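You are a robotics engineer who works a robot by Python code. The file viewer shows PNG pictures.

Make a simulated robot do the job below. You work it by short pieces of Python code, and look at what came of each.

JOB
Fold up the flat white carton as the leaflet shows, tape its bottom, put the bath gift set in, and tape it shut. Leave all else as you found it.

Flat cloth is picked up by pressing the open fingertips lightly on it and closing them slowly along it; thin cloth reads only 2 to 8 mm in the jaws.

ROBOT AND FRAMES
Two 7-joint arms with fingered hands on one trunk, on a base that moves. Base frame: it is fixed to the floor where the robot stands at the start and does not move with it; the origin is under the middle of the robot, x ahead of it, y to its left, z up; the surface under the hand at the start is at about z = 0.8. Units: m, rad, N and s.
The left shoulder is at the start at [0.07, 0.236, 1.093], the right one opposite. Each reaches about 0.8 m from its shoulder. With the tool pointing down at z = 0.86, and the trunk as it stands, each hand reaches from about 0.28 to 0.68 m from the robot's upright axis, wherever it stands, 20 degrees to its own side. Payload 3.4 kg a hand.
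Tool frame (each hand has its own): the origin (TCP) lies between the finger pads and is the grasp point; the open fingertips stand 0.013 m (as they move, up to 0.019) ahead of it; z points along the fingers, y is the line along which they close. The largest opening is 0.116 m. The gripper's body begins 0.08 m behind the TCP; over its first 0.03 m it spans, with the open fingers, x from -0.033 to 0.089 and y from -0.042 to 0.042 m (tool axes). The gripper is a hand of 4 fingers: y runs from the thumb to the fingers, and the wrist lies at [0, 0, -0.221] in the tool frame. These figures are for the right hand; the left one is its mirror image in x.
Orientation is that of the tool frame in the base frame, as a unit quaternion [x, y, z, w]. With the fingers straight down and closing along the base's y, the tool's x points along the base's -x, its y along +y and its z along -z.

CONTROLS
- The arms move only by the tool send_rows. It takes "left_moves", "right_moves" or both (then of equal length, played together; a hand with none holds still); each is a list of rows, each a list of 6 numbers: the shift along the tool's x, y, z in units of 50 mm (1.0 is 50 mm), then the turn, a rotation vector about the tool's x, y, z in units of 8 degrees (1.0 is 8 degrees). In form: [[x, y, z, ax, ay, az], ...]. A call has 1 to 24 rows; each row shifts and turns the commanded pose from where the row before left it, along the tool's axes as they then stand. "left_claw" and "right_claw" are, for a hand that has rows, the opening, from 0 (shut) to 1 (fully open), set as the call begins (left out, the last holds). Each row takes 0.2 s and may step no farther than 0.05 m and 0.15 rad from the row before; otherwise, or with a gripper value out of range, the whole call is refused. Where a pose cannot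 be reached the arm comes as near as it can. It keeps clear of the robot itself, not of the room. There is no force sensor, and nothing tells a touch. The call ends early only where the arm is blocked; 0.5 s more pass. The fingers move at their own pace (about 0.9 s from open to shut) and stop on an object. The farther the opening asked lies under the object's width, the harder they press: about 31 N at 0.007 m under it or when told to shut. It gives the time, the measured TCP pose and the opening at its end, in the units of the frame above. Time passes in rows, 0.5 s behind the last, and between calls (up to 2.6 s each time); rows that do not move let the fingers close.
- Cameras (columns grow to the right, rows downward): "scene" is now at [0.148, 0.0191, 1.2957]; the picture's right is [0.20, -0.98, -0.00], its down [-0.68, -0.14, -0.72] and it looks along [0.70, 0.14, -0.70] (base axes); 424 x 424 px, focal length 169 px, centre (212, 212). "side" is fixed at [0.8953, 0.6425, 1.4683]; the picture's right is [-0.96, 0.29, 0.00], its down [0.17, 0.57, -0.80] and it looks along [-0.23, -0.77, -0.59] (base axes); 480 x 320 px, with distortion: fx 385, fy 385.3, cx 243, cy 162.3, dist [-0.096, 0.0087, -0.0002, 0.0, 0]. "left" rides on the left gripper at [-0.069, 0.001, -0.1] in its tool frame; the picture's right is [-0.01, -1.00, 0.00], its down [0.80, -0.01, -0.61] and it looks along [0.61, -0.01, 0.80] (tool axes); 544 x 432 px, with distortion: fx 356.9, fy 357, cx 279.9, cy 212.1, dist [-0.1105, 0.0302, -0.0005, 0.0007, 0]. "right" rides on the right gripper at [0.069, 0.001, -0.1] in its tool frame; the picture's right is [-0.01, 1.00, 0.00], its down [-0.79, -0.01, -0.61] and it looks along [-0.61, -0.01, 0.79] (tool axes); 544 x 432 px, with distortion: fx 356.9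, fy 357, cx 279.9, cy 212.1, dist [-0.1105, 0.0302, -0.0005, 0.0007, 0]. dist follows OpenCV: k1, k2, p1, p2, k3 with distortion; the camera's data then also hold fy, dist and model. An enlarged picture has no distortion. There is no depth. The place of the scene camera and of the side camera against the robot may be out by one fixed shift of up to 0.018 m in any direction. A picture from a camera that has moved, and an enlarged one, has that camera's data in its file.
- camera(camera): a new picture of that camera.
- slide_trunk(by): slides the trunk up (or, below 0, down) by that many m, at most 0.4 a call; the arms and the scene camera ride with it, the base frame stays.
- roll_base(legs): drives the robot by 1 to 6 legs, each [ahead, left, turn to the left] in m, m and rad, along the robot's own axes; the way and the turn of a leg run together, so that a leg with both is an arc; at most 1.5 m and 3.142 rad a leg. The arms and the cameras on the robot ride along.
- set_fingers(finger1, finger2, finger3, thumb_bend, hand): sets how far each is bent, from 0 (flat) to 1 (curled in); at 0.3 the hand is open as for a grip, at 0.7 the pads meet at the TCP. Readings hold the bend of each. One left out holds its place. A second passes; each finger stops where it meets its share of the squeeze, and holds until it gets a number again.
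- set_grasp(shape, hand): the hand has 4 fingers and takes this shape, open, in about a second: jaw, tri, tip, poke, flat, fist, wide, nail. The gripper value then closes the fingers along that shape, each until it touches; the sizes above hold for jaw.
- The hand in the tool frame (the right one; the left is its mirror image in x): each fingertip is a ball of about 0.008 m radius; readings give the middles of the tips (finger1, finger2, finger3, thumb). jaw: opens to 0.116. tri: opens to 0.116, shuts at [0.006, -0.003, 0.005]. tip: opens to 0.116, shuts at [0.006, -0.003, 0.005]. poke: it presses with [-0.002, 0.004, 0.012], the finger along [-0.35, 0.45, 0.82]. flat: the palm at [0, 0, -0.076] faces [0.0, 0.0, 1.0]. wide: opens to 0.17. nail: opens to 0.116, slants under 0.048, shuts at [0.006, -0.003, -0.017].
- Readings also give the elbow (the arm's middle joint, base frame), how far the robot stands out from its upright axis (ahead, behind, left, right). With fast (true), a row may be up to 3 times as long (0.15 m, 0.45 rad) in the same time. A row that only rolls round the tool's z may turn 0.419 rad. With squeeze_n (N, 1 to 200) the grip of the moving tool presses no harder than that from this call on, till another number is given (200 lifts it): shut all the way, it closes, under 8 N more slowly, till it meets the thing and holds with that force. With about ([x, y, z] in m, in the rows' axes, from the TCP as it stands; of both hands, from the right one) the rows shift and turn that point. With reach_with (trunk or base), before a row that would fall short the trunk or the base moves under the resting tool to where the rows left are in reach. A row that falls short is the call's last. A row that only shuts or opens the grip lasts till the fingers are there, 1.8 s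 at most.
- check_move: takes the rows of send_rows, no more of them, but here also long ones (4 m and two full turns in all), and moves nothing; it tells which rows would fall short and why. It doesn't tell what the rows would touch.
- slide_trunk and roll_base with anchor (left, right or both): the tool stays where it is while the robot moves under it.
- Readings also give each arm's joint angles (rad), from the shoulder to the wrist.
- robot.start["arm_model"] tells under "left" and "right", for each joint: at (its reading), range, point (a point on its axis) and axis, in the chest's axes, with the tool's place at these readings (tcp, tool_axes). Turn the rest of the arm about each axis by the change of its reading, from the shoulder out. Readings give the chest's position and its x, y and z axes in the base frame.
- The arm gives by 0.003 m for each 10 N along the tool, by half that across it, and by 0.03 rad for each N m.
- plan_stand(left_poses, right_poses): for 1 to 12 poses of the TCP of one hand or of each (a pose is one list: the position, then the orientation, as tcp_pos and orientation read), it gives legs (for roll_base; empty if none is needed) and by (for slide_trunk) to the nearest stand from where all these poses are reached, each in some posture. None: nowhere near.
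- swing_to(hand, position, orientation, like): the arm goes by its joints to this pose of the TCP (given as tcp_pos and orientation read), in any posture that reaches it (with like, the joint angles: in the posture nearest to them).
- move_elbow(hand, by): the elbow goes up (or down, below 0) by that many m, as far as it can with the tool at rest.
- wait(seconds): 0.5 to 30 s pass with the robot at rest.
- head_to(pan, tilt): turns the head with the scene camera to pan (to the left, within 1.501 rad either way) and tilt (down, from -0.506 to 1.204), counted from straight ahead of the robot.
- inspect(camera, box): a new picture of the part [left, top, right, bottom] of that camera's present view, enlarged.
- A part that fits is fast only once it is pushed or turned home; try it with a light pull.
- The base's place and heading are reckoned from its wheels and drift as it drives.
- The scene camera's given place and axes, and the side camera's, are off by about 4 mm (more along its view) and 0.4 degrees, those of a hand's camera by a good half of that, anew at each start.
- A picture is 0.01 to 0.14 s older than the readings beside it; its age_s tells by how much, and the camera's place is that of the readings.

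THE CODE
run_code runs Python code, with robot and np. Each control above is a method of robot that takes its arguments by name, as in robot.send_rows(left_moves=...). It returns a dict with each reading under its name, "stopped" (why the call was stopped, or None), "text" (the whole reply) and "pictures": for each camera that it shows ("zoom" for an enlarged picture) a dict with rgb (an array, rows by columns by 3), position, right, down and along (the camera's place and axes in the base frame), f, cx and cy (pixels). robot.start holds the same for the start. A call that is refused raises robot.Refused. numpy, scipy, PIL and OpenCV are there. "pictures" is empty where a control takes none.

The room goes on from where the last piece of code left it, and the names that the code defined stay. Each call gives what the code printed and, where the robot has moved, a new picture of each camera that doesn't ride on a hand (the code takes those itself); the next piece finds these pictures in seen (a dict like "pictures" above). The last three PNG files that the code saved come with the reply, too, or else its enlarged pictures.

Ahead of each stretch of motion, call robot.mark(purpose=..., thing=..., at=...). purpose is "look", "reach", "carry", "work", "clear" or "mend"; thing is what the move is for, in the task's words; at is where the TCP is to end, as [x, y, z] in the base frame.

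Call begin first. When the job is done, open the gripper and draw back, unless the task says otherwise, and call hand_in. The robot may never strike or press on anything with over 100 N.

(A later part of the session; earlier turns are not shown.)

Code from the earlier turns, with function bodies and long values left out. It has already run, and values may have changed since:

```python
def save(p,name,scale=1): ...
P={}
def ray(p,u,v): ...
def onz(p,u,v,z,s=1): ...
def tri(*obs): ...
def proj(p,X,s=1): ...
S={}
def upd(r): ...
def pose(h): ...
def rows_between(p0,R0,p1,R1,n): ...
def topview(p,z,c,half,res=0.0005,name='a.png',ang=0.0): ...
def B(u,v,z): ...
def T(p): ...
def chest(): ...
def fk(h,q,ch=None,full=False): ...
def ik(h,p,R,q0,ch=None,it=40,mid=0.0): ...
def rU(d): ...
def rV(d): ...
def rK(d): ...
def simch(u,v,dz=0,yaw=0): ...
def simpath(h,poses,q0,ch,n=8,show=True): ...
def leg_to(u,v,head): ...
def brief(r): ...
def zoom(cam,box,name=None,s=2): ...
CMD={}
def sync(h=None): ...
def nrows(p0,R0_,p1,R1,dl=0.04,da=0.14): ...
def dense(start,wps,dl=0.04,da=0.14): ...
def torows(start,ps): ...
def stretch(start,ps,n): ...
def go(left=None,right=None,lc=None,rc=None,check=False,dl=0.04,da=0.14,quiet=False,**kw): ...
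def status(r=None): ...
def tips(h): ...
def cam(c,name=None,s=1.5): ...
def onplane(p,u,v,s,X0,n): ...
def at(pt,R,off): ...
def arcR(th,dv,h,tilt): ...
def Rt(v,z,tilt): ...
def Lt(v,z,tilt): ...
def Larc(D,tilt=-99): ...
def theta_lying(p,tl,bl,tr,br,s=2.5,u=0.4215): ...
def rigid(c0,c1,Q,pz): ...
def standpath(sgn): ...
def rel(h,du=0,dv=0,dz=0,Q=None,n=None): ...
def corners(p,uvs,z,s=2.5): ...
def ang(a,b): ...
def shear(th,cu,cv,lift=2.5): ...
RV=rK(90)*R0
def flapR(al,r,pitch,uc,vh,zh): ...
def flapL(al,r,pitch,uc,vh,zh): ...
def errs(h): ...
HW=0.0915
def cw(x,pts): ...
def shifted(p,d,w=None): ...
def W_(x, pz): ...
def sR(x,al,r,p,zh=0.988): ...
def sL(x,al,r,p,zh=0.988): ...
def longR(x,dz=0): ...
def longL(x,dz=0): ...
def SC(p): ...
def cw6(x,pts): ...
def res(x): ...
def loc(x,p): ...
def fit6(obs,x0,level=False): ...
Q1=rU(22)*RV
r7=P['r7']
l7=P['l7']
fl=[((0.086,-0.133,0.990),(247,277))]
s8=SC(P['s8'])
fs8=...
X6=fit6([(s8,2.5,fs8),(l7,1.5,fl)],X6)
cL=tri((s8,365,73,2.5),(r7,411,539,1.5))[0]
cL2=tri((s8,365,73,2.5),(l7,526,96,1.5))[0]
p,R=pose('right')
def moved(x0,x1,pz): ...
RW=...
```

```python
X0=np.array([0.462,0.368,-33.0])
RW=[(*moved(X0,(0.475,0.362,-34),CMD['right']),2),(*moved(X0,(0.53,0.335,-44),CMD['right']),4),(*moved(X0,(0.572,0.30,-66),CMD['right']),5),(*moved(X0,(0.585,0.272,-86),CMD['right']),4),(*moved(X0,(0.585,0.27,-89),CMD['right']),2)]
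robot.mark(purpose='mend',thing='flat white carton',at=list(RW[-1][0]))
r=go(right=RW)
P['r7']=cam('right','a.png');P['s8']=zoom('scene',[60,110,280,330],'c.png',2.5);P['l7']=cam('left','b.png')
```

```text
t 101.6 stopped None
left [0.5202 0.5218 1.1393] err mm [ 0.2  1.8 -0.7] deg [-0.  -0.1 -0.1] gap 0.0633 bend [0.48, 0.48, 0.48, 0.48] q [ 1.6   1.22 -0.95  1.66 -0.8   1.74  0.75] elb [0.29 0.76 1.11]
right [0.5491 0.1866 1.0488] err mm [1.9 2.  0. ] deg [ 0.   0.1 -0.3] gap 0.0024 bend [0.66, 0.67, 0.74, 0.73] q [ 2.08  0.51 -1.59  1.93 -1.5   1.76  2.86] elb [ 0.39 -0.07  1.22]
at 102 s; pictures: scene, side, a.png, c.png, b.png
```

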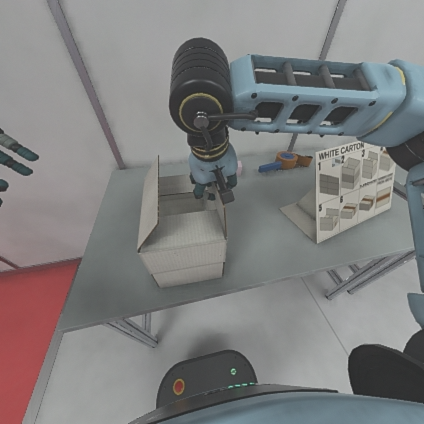

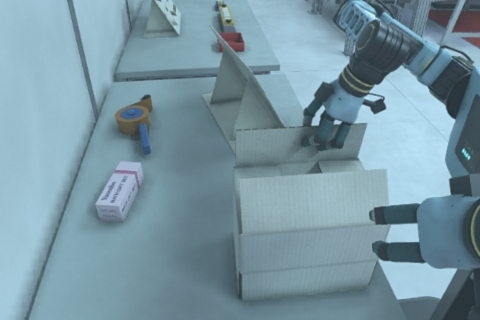

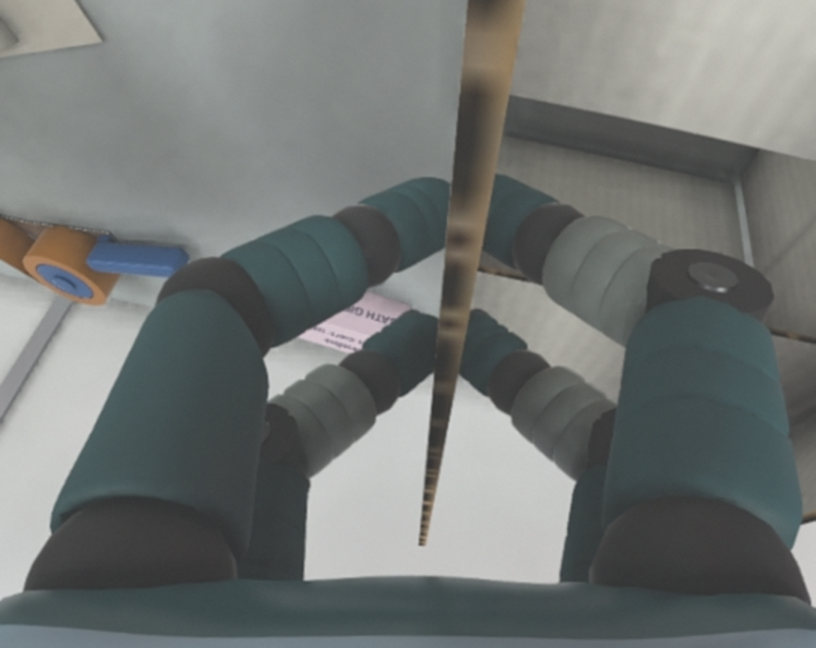

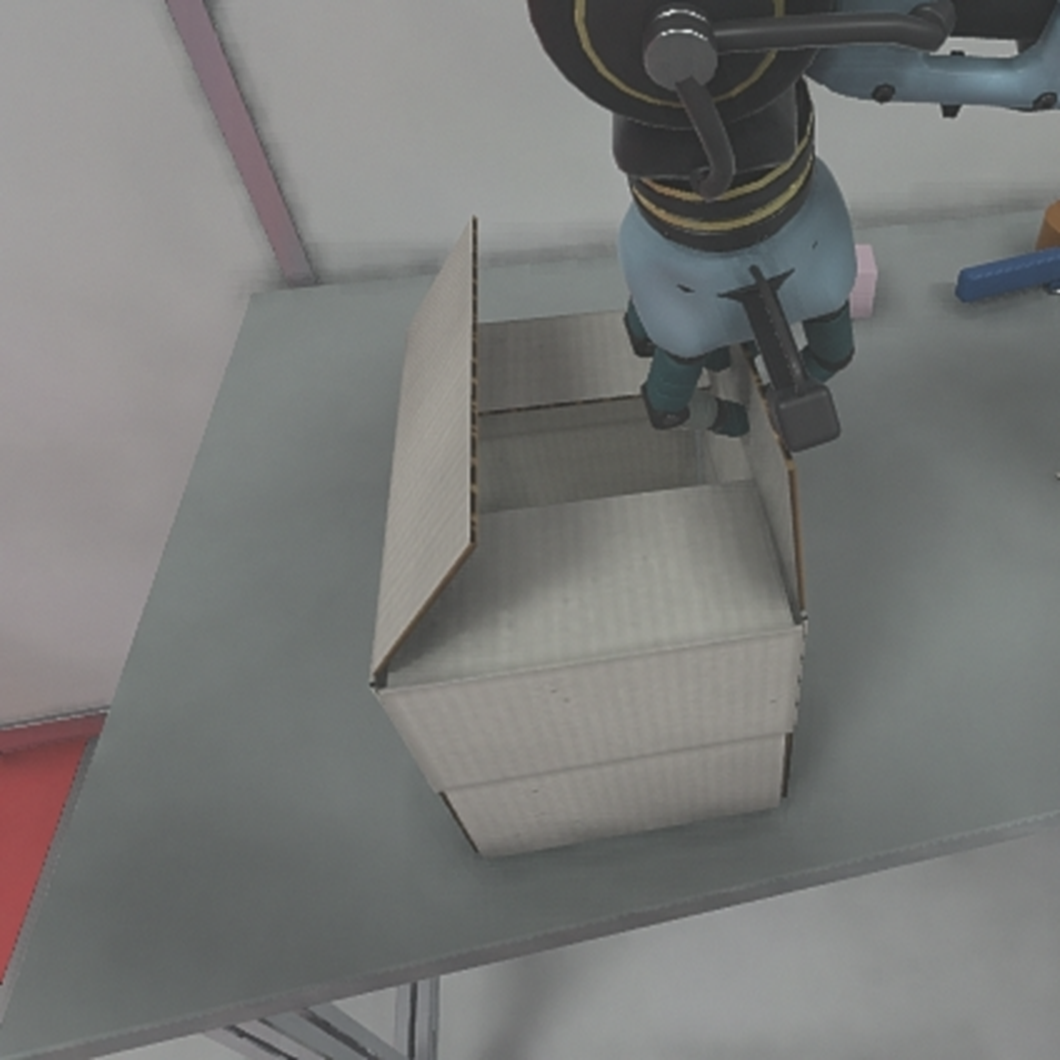

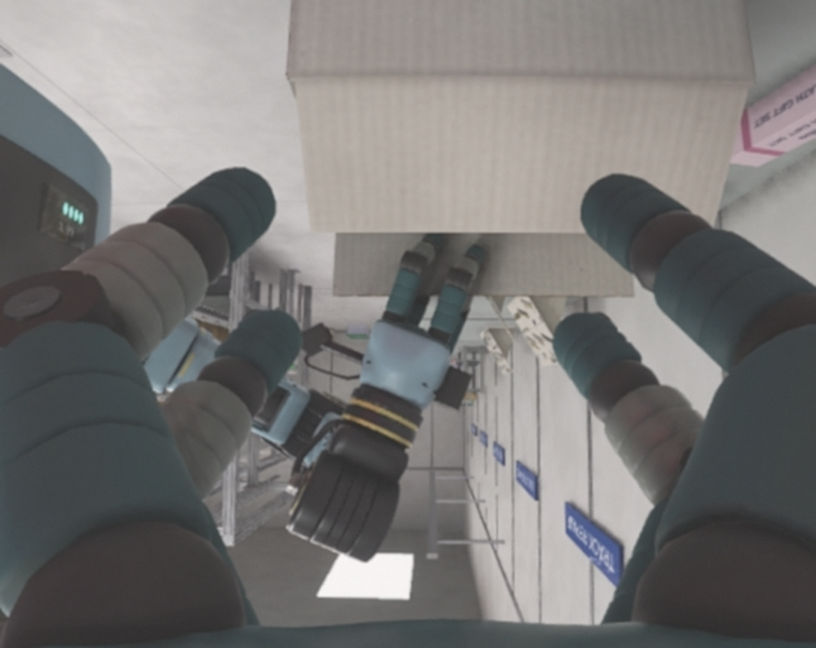

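```python
P['z1']=zoom('scene',[175,185,245,255],'a.png',2.5);P['z2']=zoom('side',[225,115,395,305],'b.png',3);P['z3']=zoom('scene',[125,195,195,265],'c.png',2.5)
```

```text
at 102 s; pictures: a.png, b.png, c.png
```

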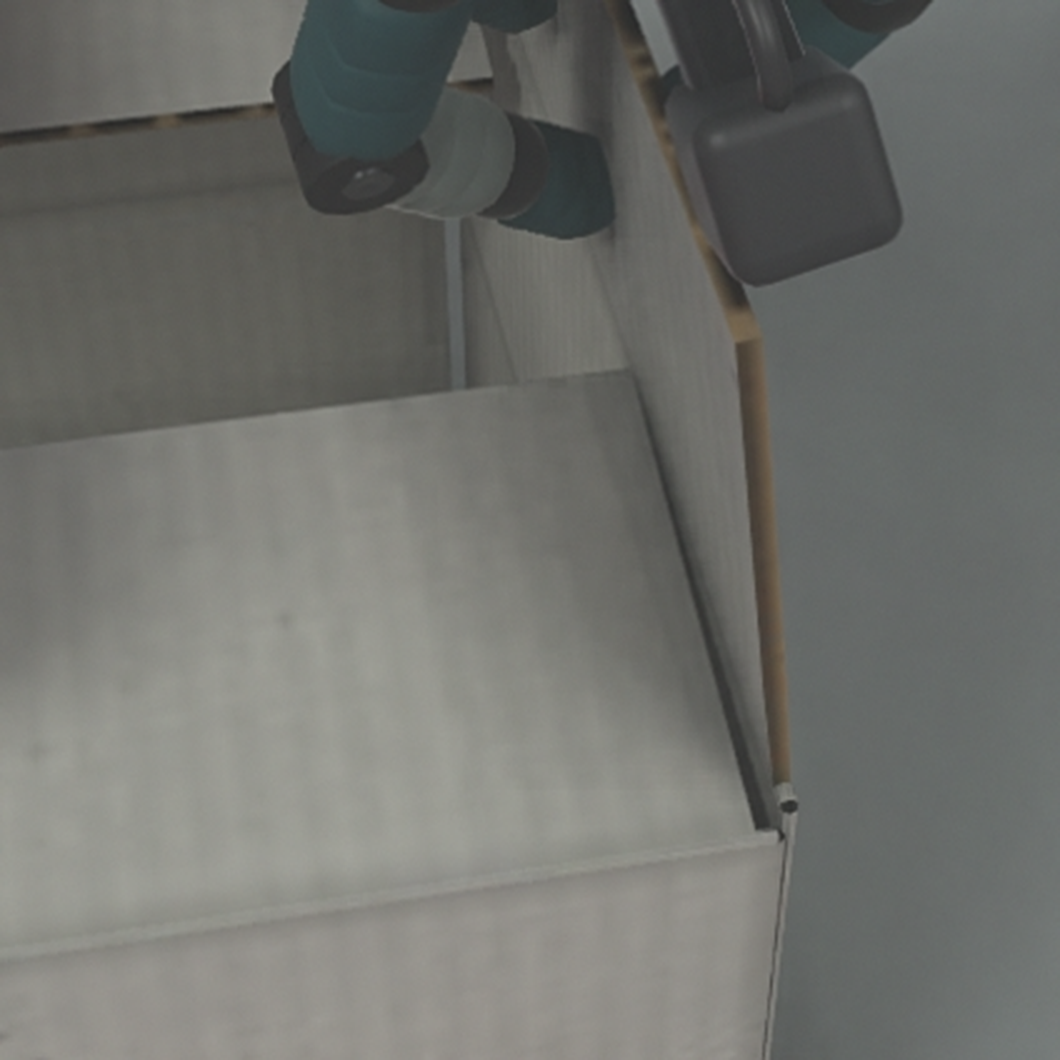

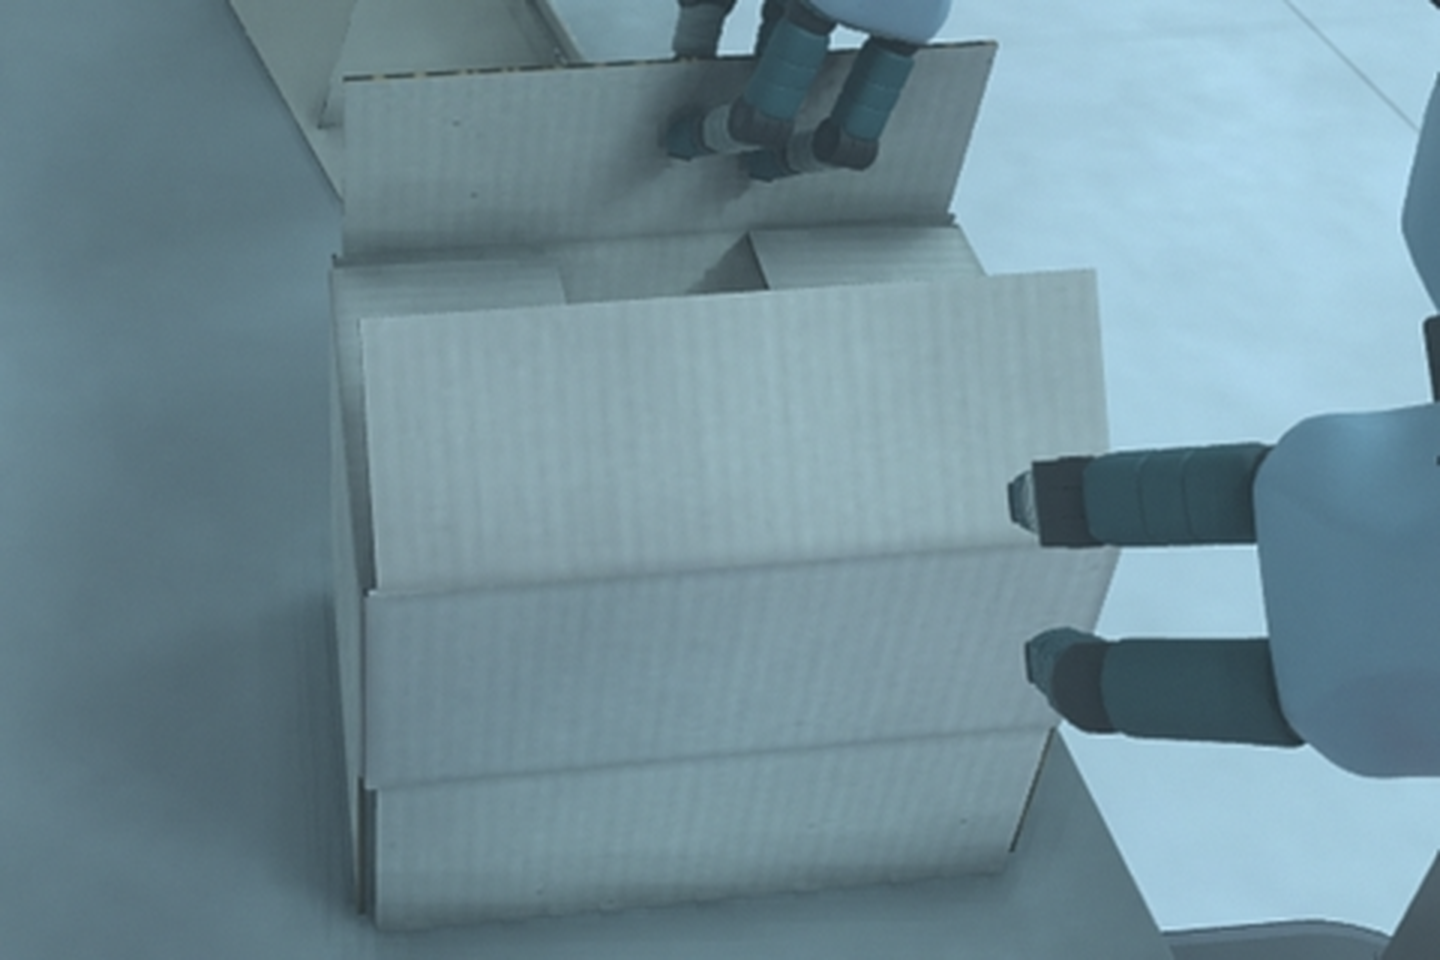

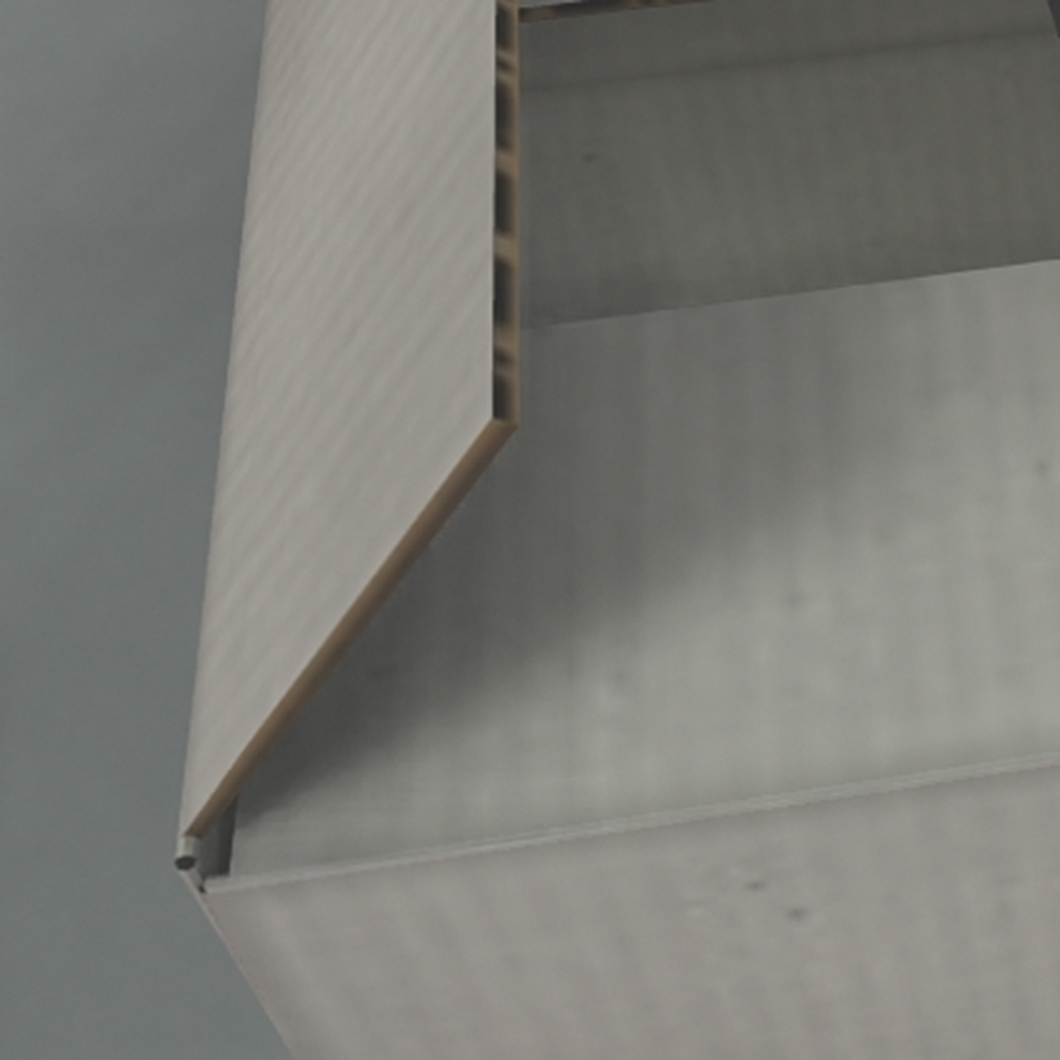

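```python
s8=SC(P['s8']);l7=P['l7'];z1=SC(P['z1']);z3=SC(P['z3'])
for uv in[(287,77),(752,84)]: print('left crease',T(onz(l7,*uv,0.992,1.5)))
print('hinge near right',T(onz(z1,789,805,0.992,2.5)),'hinge near left',T(onz(z3,185,860,0.992,2.5)))
print(T(tri((z3,185,860,2.5),(l7,287,77,1.5))[0]),'left flap near top',T(tri((z3,493,420,2.5),(l7,311,231,1.5))[0]),'right flap near top',T(tri((z1,737,342,2.5),(l7,335,294,1.5))[0]))
print('far right top',T(tri((P['r7'],422,545,1.5),(l7,633,296,1.5))[0]))
print('lower crease',T(onz(s8,441,791,0.895,2.5)),T(onz(s8,792,731,0.895,2.5)),'foot',T(onz(s8,482,856,0.804,2.5)),T(onz(s8,779,806,0.804,2.5)))
print(tips('right'))
```

```text
left crease [0.4485 0.3744 0.992 ]
left crease [0.7089 0.3773 0.992 ]
hinge near right [0.4456 0.1834 0.992 ] hinge near left [0.4473 0.3677 0.992 ]
[0.448  0.369  0.9893] left flap near top [0.453  0.3134 1.0619] right flap near top [0.4504 0.195  1.0809]
far right top [0.7039 0.2006 1.0813]
lower crease [0.4448 0.3634 0.895 ] [0.4432 0.1842 0.895 ] foot [0.4471 0.3623 0.804 ] [0.443  0.1867 0.804 ]
[[0.5325 0.1983 1.0352]
 [0.5669 0.2018 1.0504]
 [0.5673 0.1883 1.0531]
 [0.5314 0.186  1.0403]]
at 102 s; pictures: none, as the robot has not moved
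```

```python
CX=np.array([0.578,0.279,-88.8]);TFw=np.array([0.019,-0.058,0.005])
def braceL(x,gap,z=0.957,y=-0.005):   # four fingertips on the carton's -x wall
    Q=rK(x[2]+90)*rU(-90)*RV
    return (cw(x,(-0.0935-0.008-gap,y,z))[0]-Q.apply([0,0,0.005]),Q)
def strad(x,tx,z,t,y=-0.02,Qp=Q1,off=TFw): return W_(x,at((tx,y,z),rV(t)*Qp,off))
RW=[rel('right',n=3),(*strad(CX,0.140,1.052,5,-0.04),3),(*strad(CX,0.135,1.055,22),3)]
LW=[(*braceL(CX,0.06,1.03),4),(*braceL(CX,0.03,0.965),3),(*braceL(CX,0.001),2)]
go(left=LW,right=RW,check=True)
robot.mark(purpose='reach',thing='long bottom flaps of the carton',at=list(RW[-1][0]))
r=go(left=LW,right=RW,lc=1.0,rc=0.86,fast=True)
print(S['right_fingertips'])
P['r7']=cam('right','a.png');P['s8']=zoom('scene',[60,110,280,330],'c.png',2.5);P['l7']=cam('left','b.png')
```

```text
9 rows: every row is in reach
left fingertips at the last pose, as now bent (base frame): [[0.595, 0.269, 0.938], [0.596, 0.269, 0.976], [0.674, 0.254, 0.976], [0.674, 0.255, 0.939]]
right fingertips at the last pose, as now bent (base frame): [[0.59, 0.097, 1.084], [0.623, 0.083, 1.096], [0.621, 0.072, 1.091], [0.587, 0.084, 1.081]]
t 104.1 stopped None
left [0.5714 0.3869 0.9573] err mm [0.7 0.5 0.3] deg [ 0.   0.  -0.1] gap 0.1149 bend [0.3, 0.3, 0.29, 0.31] q [ 0.87  1.09 -1.11  1.69 -0.24  1.01 -0.16] elb [0.29 0.74 1.01]
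right [0.5759 0.1942 1.0863] err mm [ 0.3  0.9 -1.3] deg [-0.2  0.2 -0.1] gap 0.0998 bend [0.36, 0.35, 0.36, 0.36] q [ 1.93  0.82 -1.39  1.93 -1.39  1.4   2.82] elb [ 0.37 -0.14  1.18]
[[0.0193, 0.0582, 0.005], [-0.0191, 0.0575, 0.0049], [-0.0187, -0.0576, 0.0051], [0.0191, -0.0586, 0.0046]]
at 104 s; pictures: scene, side, a.png, c.png, b.png
```

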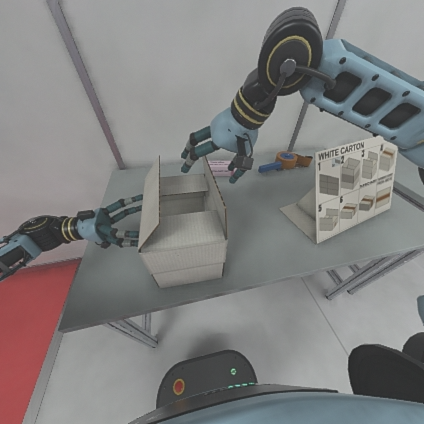

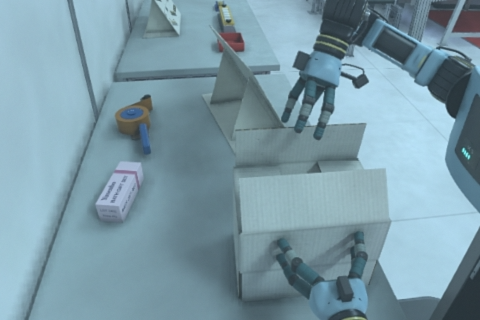

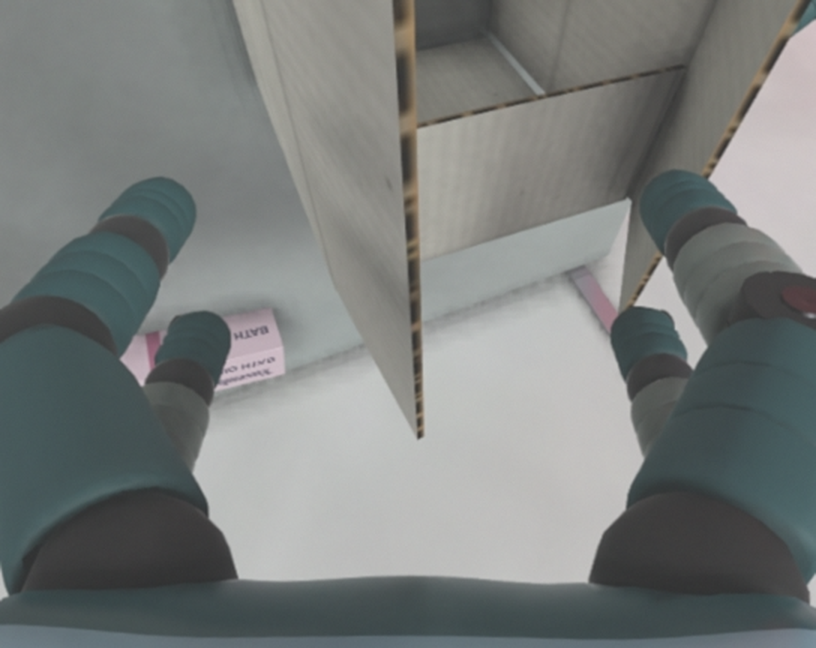

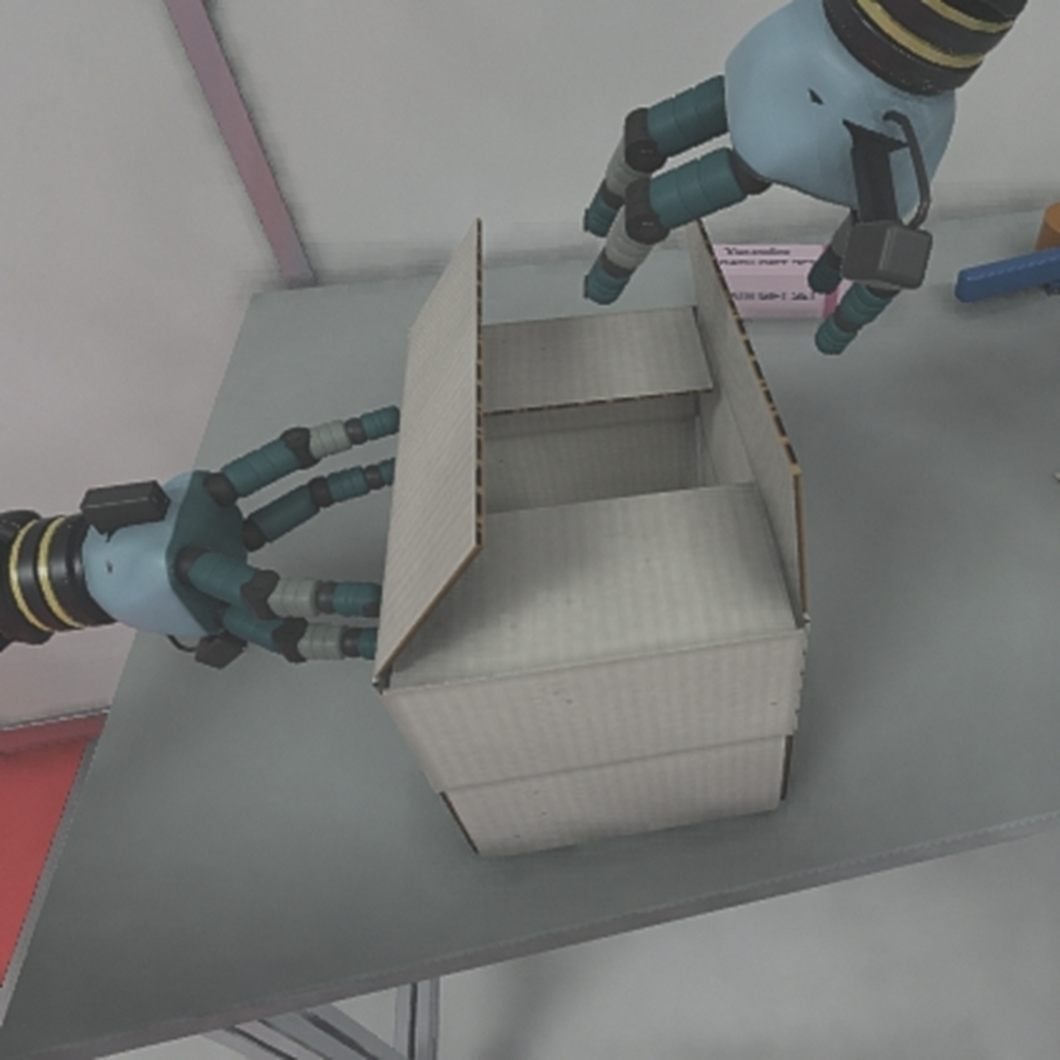

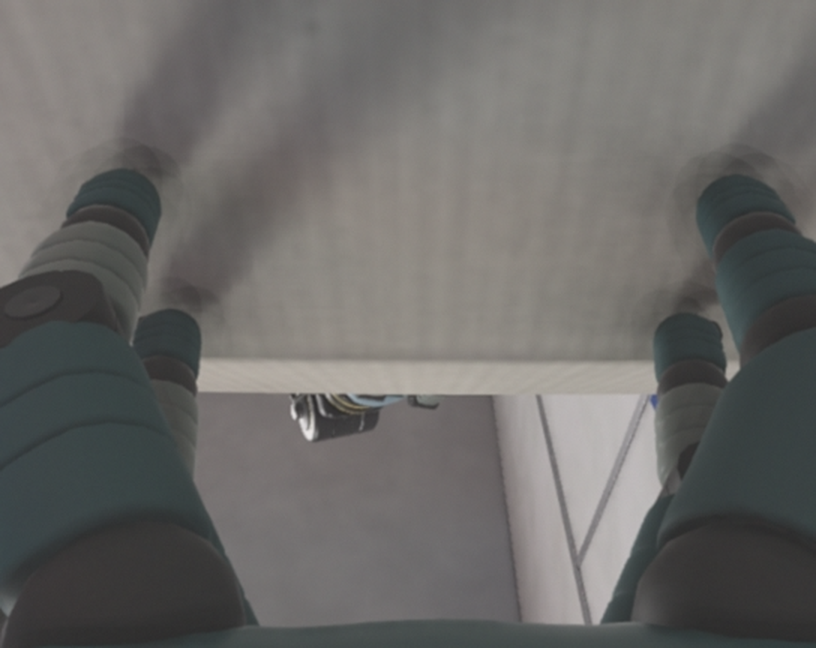

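```python
robot.mark(purpose='work',thing='long bottom flaps of the carton',at=list(strad(CX,0.052,1.002,0)[0]))
r=go(right=[(*strad(CX,0.105,1.053,25),3),(*strad(CX,0.080,1.044,28),3)])
P['r7']=cam('right','a.png');P['s8']=zoom('scene',[60,110,280,330],'c.png',2.5)
```

```text
t 105.9 stopped None
left [0.5708 0.3882 0.9566] err mm [ 0.1  1.8 -0.4] deg [ 0.  -0.1 -0.2] gap 0.1149 bend [0.3, 0.3, 0.29, 0.31] q [ 0.87  1.09 -1.11  1.69 -0.24  1.01 -0.16] elb [0.29 0.74 1.01]
right [0.575  0.2444 1.081 ] err mm [ 0.6 -0.2 -0.6] deg [-0.7 -0.1 -0.2] gap 0.1003 bend [0.36, 0.35, 0.36, 0.35] q [ 1.89  0.73 -1.39  1.93 -1.43  1.29  2.93] elb [ 0.38 -0.12  1.17]
at 106 s; pictures: scene, side, a.png, c.png
```

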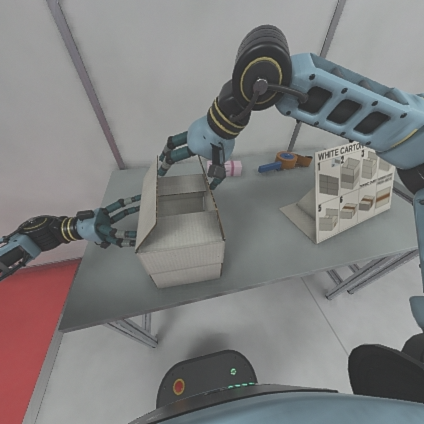

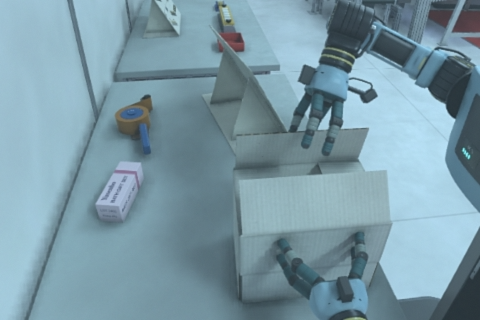

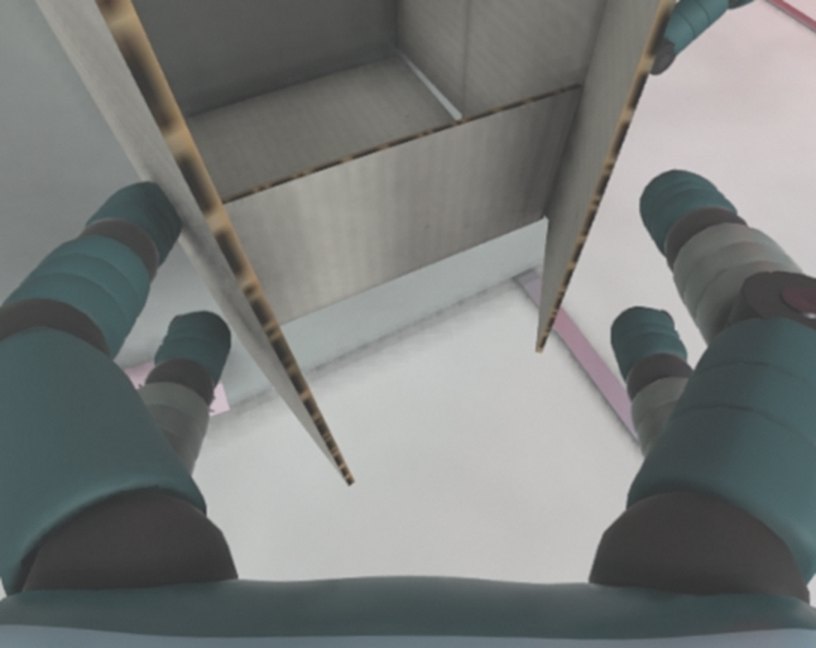

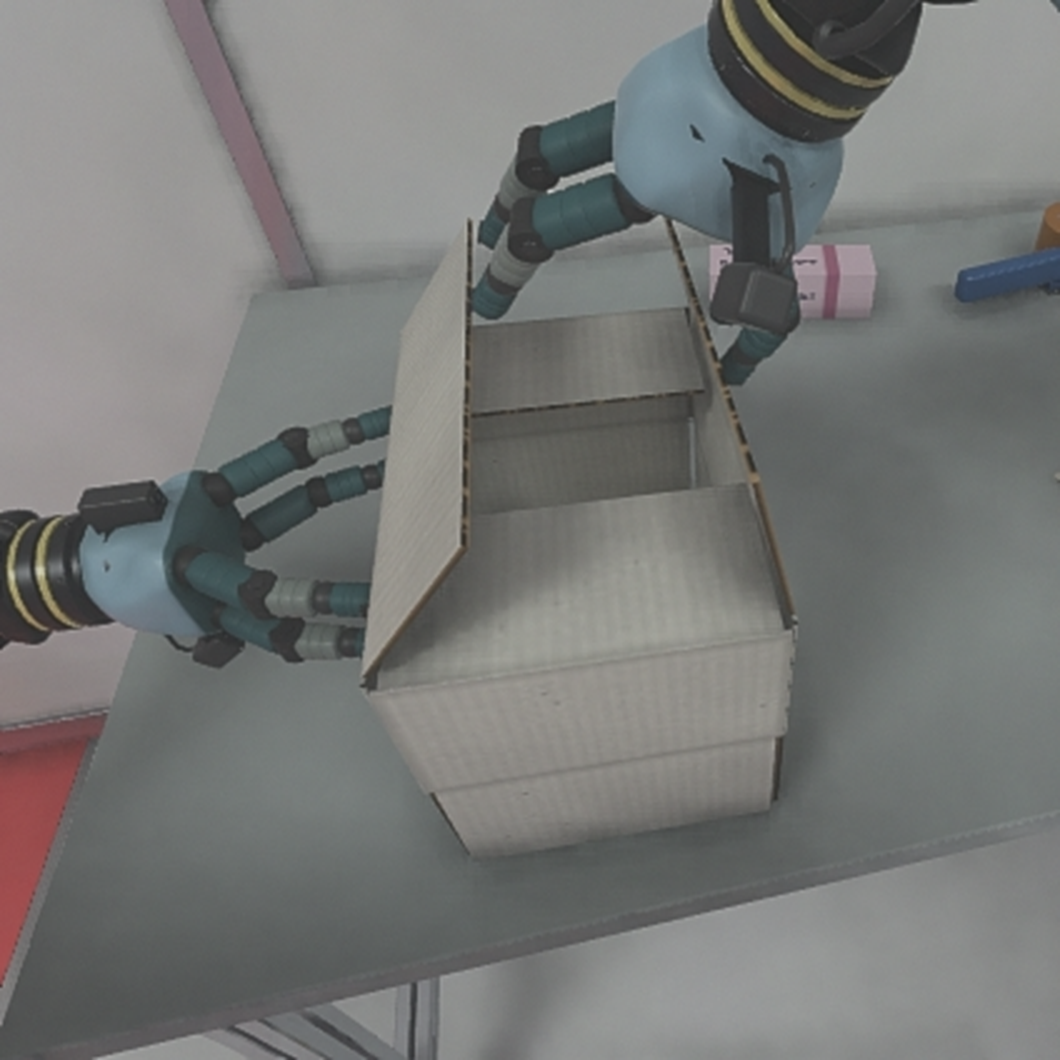

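```python
CX=np.array([0.578,0.284,-88.8])
r=go(right=[(*strad(CX,0.072,1.040,28),2),(*strad(CX,0.060,1.029,28),2),(*strad(CX,0.053,1.018,27),2),(*strad(CX,0.052,1.012,16),3)])
P['r7']=cam('right','a.png');P['s8']=zoom('scene',[60,110,280,330],'c.png',2.5)
```

```text
t 108.4 stopped None
left [0.5706 0.3887 0.9566] err mm [-0.1  2.3 -0.4] deg [-0.1 -0.1 -0.2] gap 0.1154 bend [0.3, 0.3, 0.3, 0.27] q [ 0.87  1.09 -1.11  1.69 -0.24  1.01 -0.16] elb [0.29 0.74 1.01]
right [0.5742 0.2856 1.0437] err mm [0.4 1.2 4.4] deg [-0.7  0.  -0.3] gap 0.1014 bend [0.36, 0.35, 0.36, 0.35] q [ 1.99  0.48 -1.56  1.83 -1.49  1.34  3.  ] elb [ 0.41 -0.06  1.2 ]
at 108 s; pictures: scene, side, a.png, c.png
```

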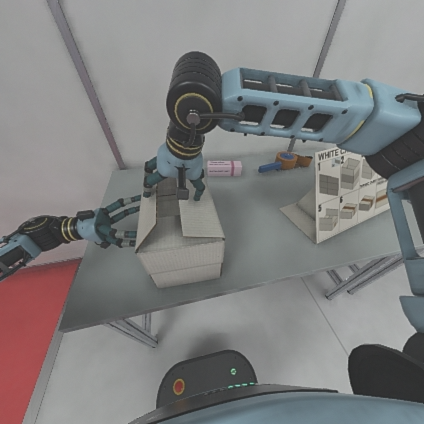

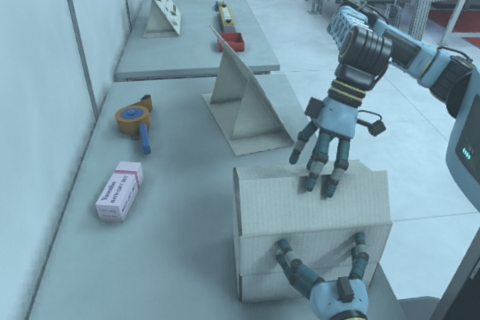

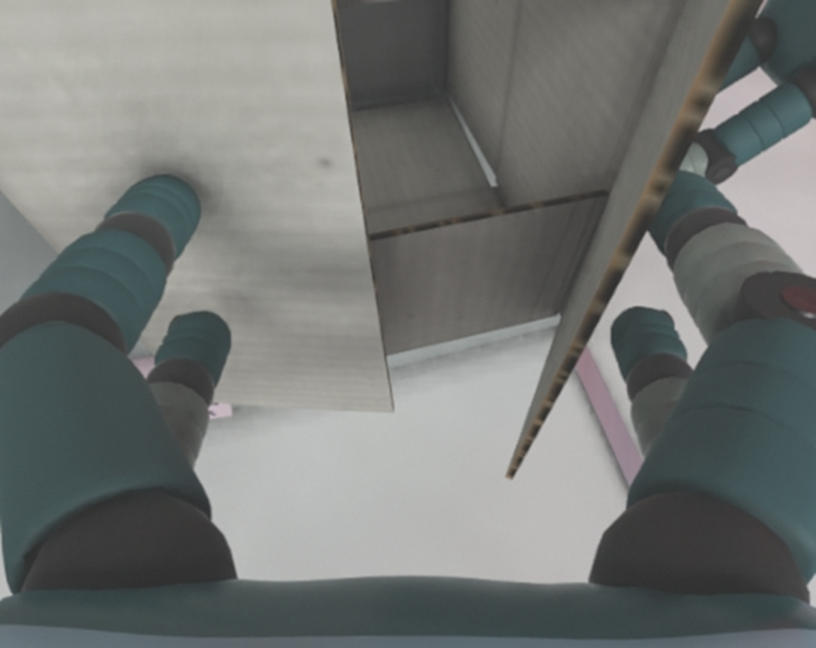

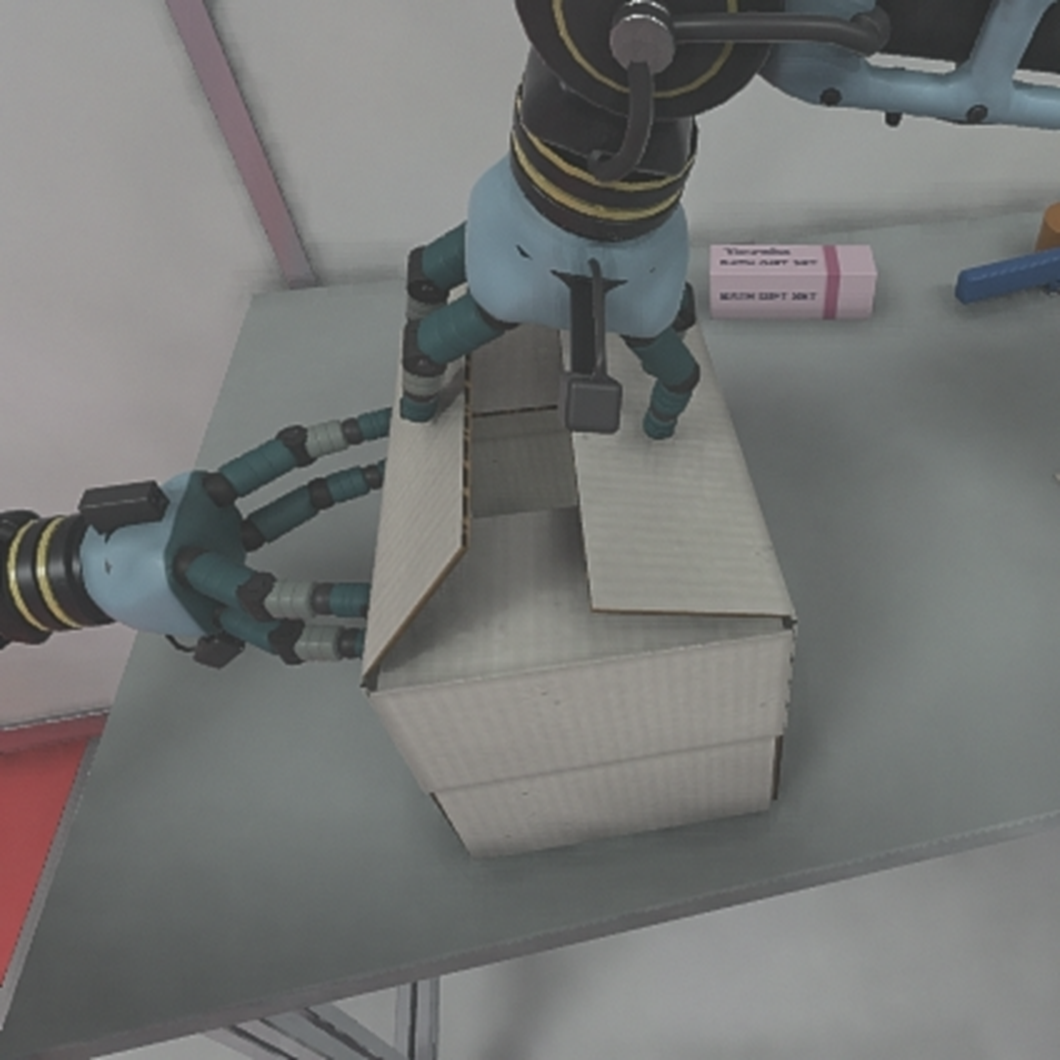

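```python
Q2=rK(8)*Q1
RW=[(*strad(CX,0.052,1.008,7,-0.028,rK(4)*Q1),3),(*strad(CX,0.053,1.002,0,-0.015,Q2),4)]
RW=[(*strad(CX,0.052,1.008,8,-0.02,rK(4)*Q1),3),(*strad(CX,0.053,1.002,0,-0.02,Q2),4)]
go(right=RW,check=True)
r=go(right=RW)
print(tips('right'))
P['r7']=cam('right','a.png');P['s8']=zoom('scene',[60,110,280,330],'c.png',2.5);P['z2']=zoom('side',[225,115,395,305],'b.png',3)
```

```text
7 rows: every row is in reach
right fingertips at the last pose, as now bent (base frame): [[0.599, 0.232, 1.002], [0.634, 0.231, 1.016], [0.63, 0.115, 1.016], [0.594, 0.117, 1.002]]
t 110.3 stopped None
left [0.5707 0.3879 0.9561] err mm [-0.1  1.5 -0.9] deg [-0.  -0.2 -0.1] gap 0.1154 bend [0.3, 0.3, 0.29, 0.25] q [ 0.87  1.08 -1.11  1.68 -0.24  1.01 -0.16] elb [0.3  0.74 1.01]
right [0.5659 0.293  1.0223] err mm [0.6 2.7 8.5] deg [ 0.2  0.  -0.7] gap 0.1005 bend [0.36, 0.35, 0.36, 0.35] q [ 2.02  0.32 -1.62  1.76 -1.51  1.47  2.88] elb [ 0.42 -0.02  1.21]
[[0.5416 0.3478 1.0118]
 [0.5768 0.3528 1.0251]
 [0.5935 0.2389 1.0244]
 [0.5586 0.2336 1.0105]]
at 111 s; pictures: scene, side, a.png, c.png, b.png
```

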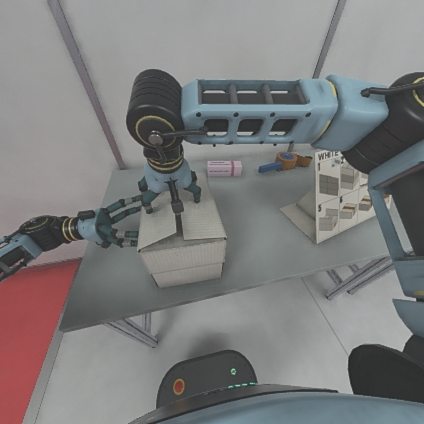

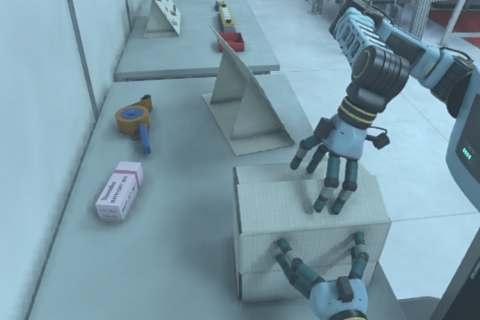

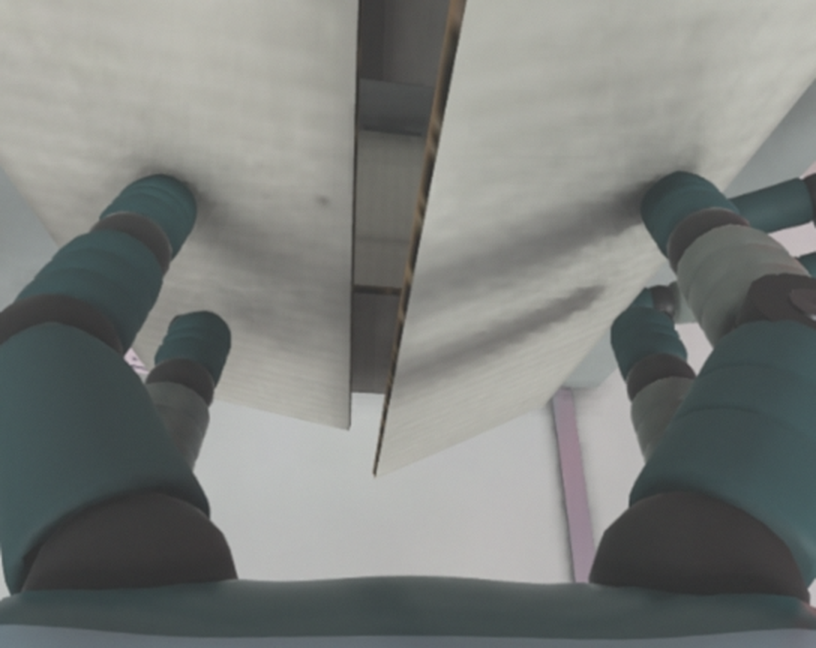

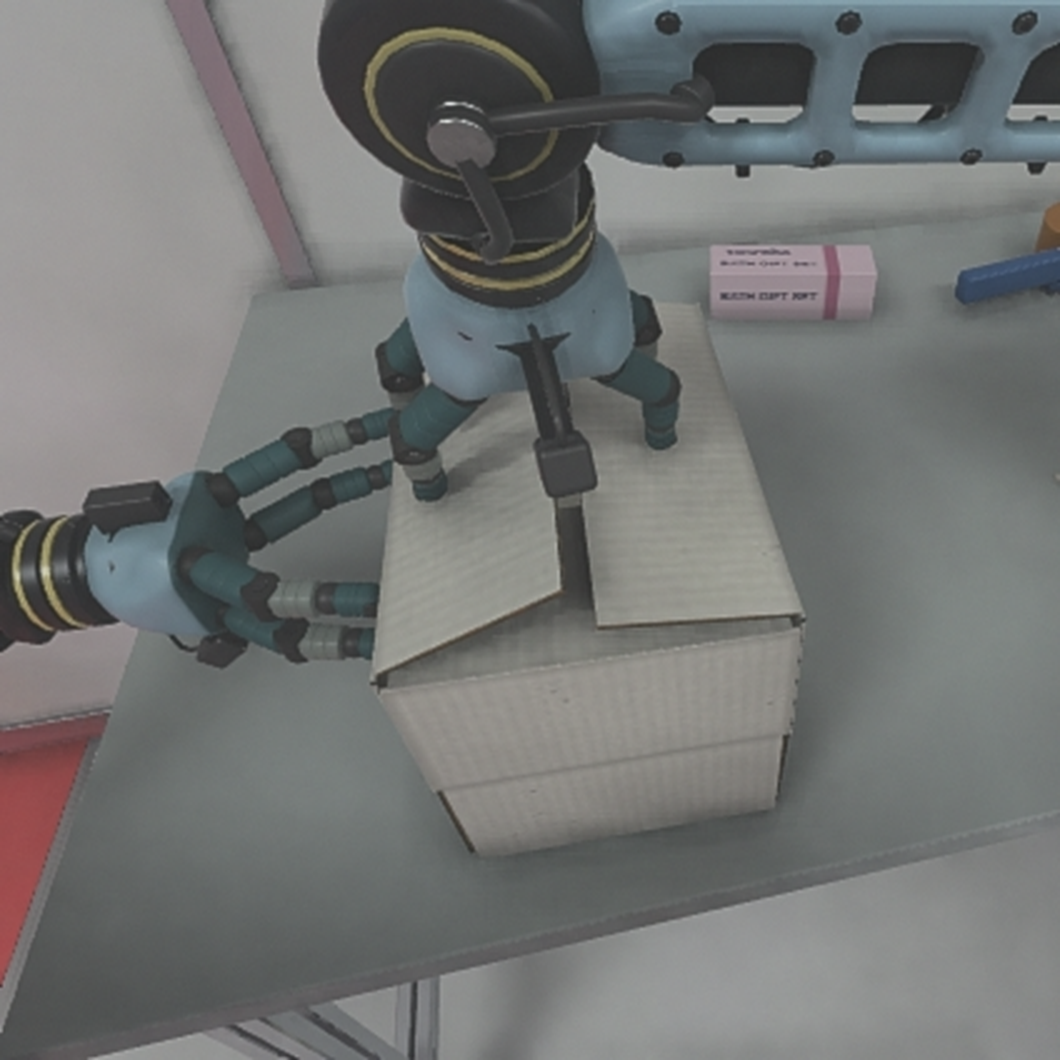

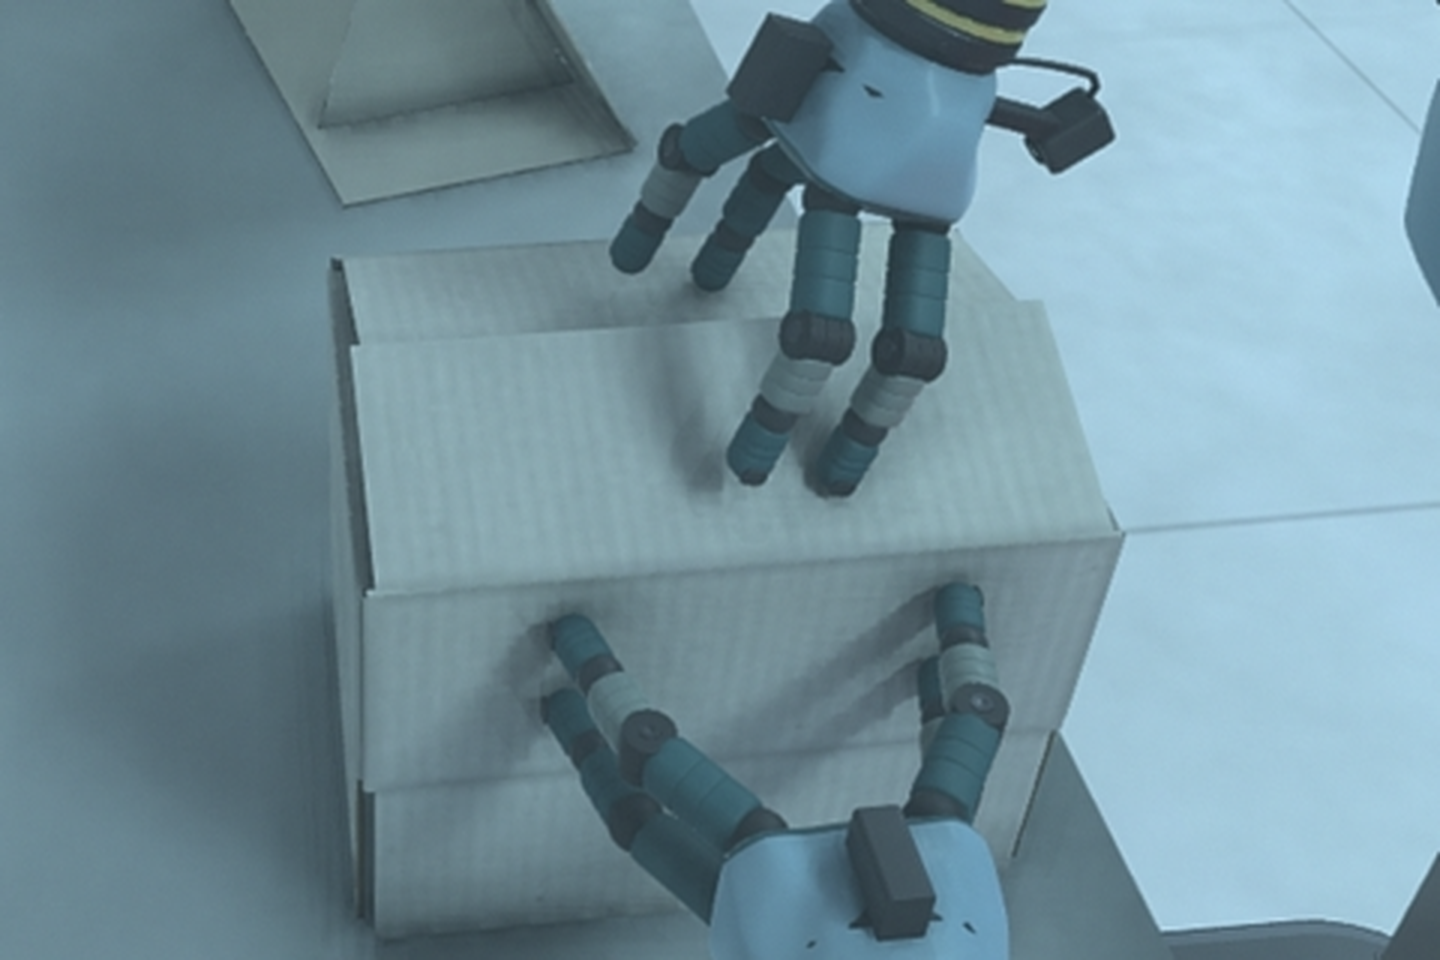

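```python
CX=np.array([0.578,0.281,-88.8]);TC=np.array([0.019,0,0.005])
RW=[(*strad(CX,-0.003,1.020,0,-0.02,Q2,TC),2),(*strad(CX,0.0,1.024,0,-0.02,Q2,TC),3),(*strad(CX,0.0,1.010,0,-0.02,Q2,TC),2),(*strad(CX,0.0,0.997,0,-0.02,Q2,TC),3)]
r=go(right=RW,rc=0.32)
print(tips('right'))
P['r7']=cam('right','a.png');P['s8']=zoom('scene',[120,170,240,290],'c.png',2.5);P['z2']=zoom('side',[225,115,395,305],'b.png',3)
```

```text
t 113.2 stopped None
left [0.5712 0.3872 0.9571] err mm [0.5 0.9 0.1] deg [-0.  -0.2  0. ] gap 0.1154 bend [0.3, 0.3, 0.29, 0.25] q [ 0.87  1.08 -1.11  1.69 -0.24  1.01 -0.16] elb [0.3  0.74 1.01]
right [0.5745 0.2843 1.0121] err mm [1.  1.2 3.3] deg [ 0.3  0.  -0.2] gap 0.027 bend [0.61, 0.71, 0.71, 0.61] q [ 2.    0.35 -1.63  1.77 -1.52  1.45  2.85] elb [ 0.42 -0.03  1.2 ]
[[0.5546 0.3034 1.0034]
 [0.5905 0.2946 1.0194]
 [0.5926 0.2788 1.0179]
 [0.5607 0.2674 1.005 ]]
at 113 s; pictures: scene, side, a.png, c.png, b.png
```

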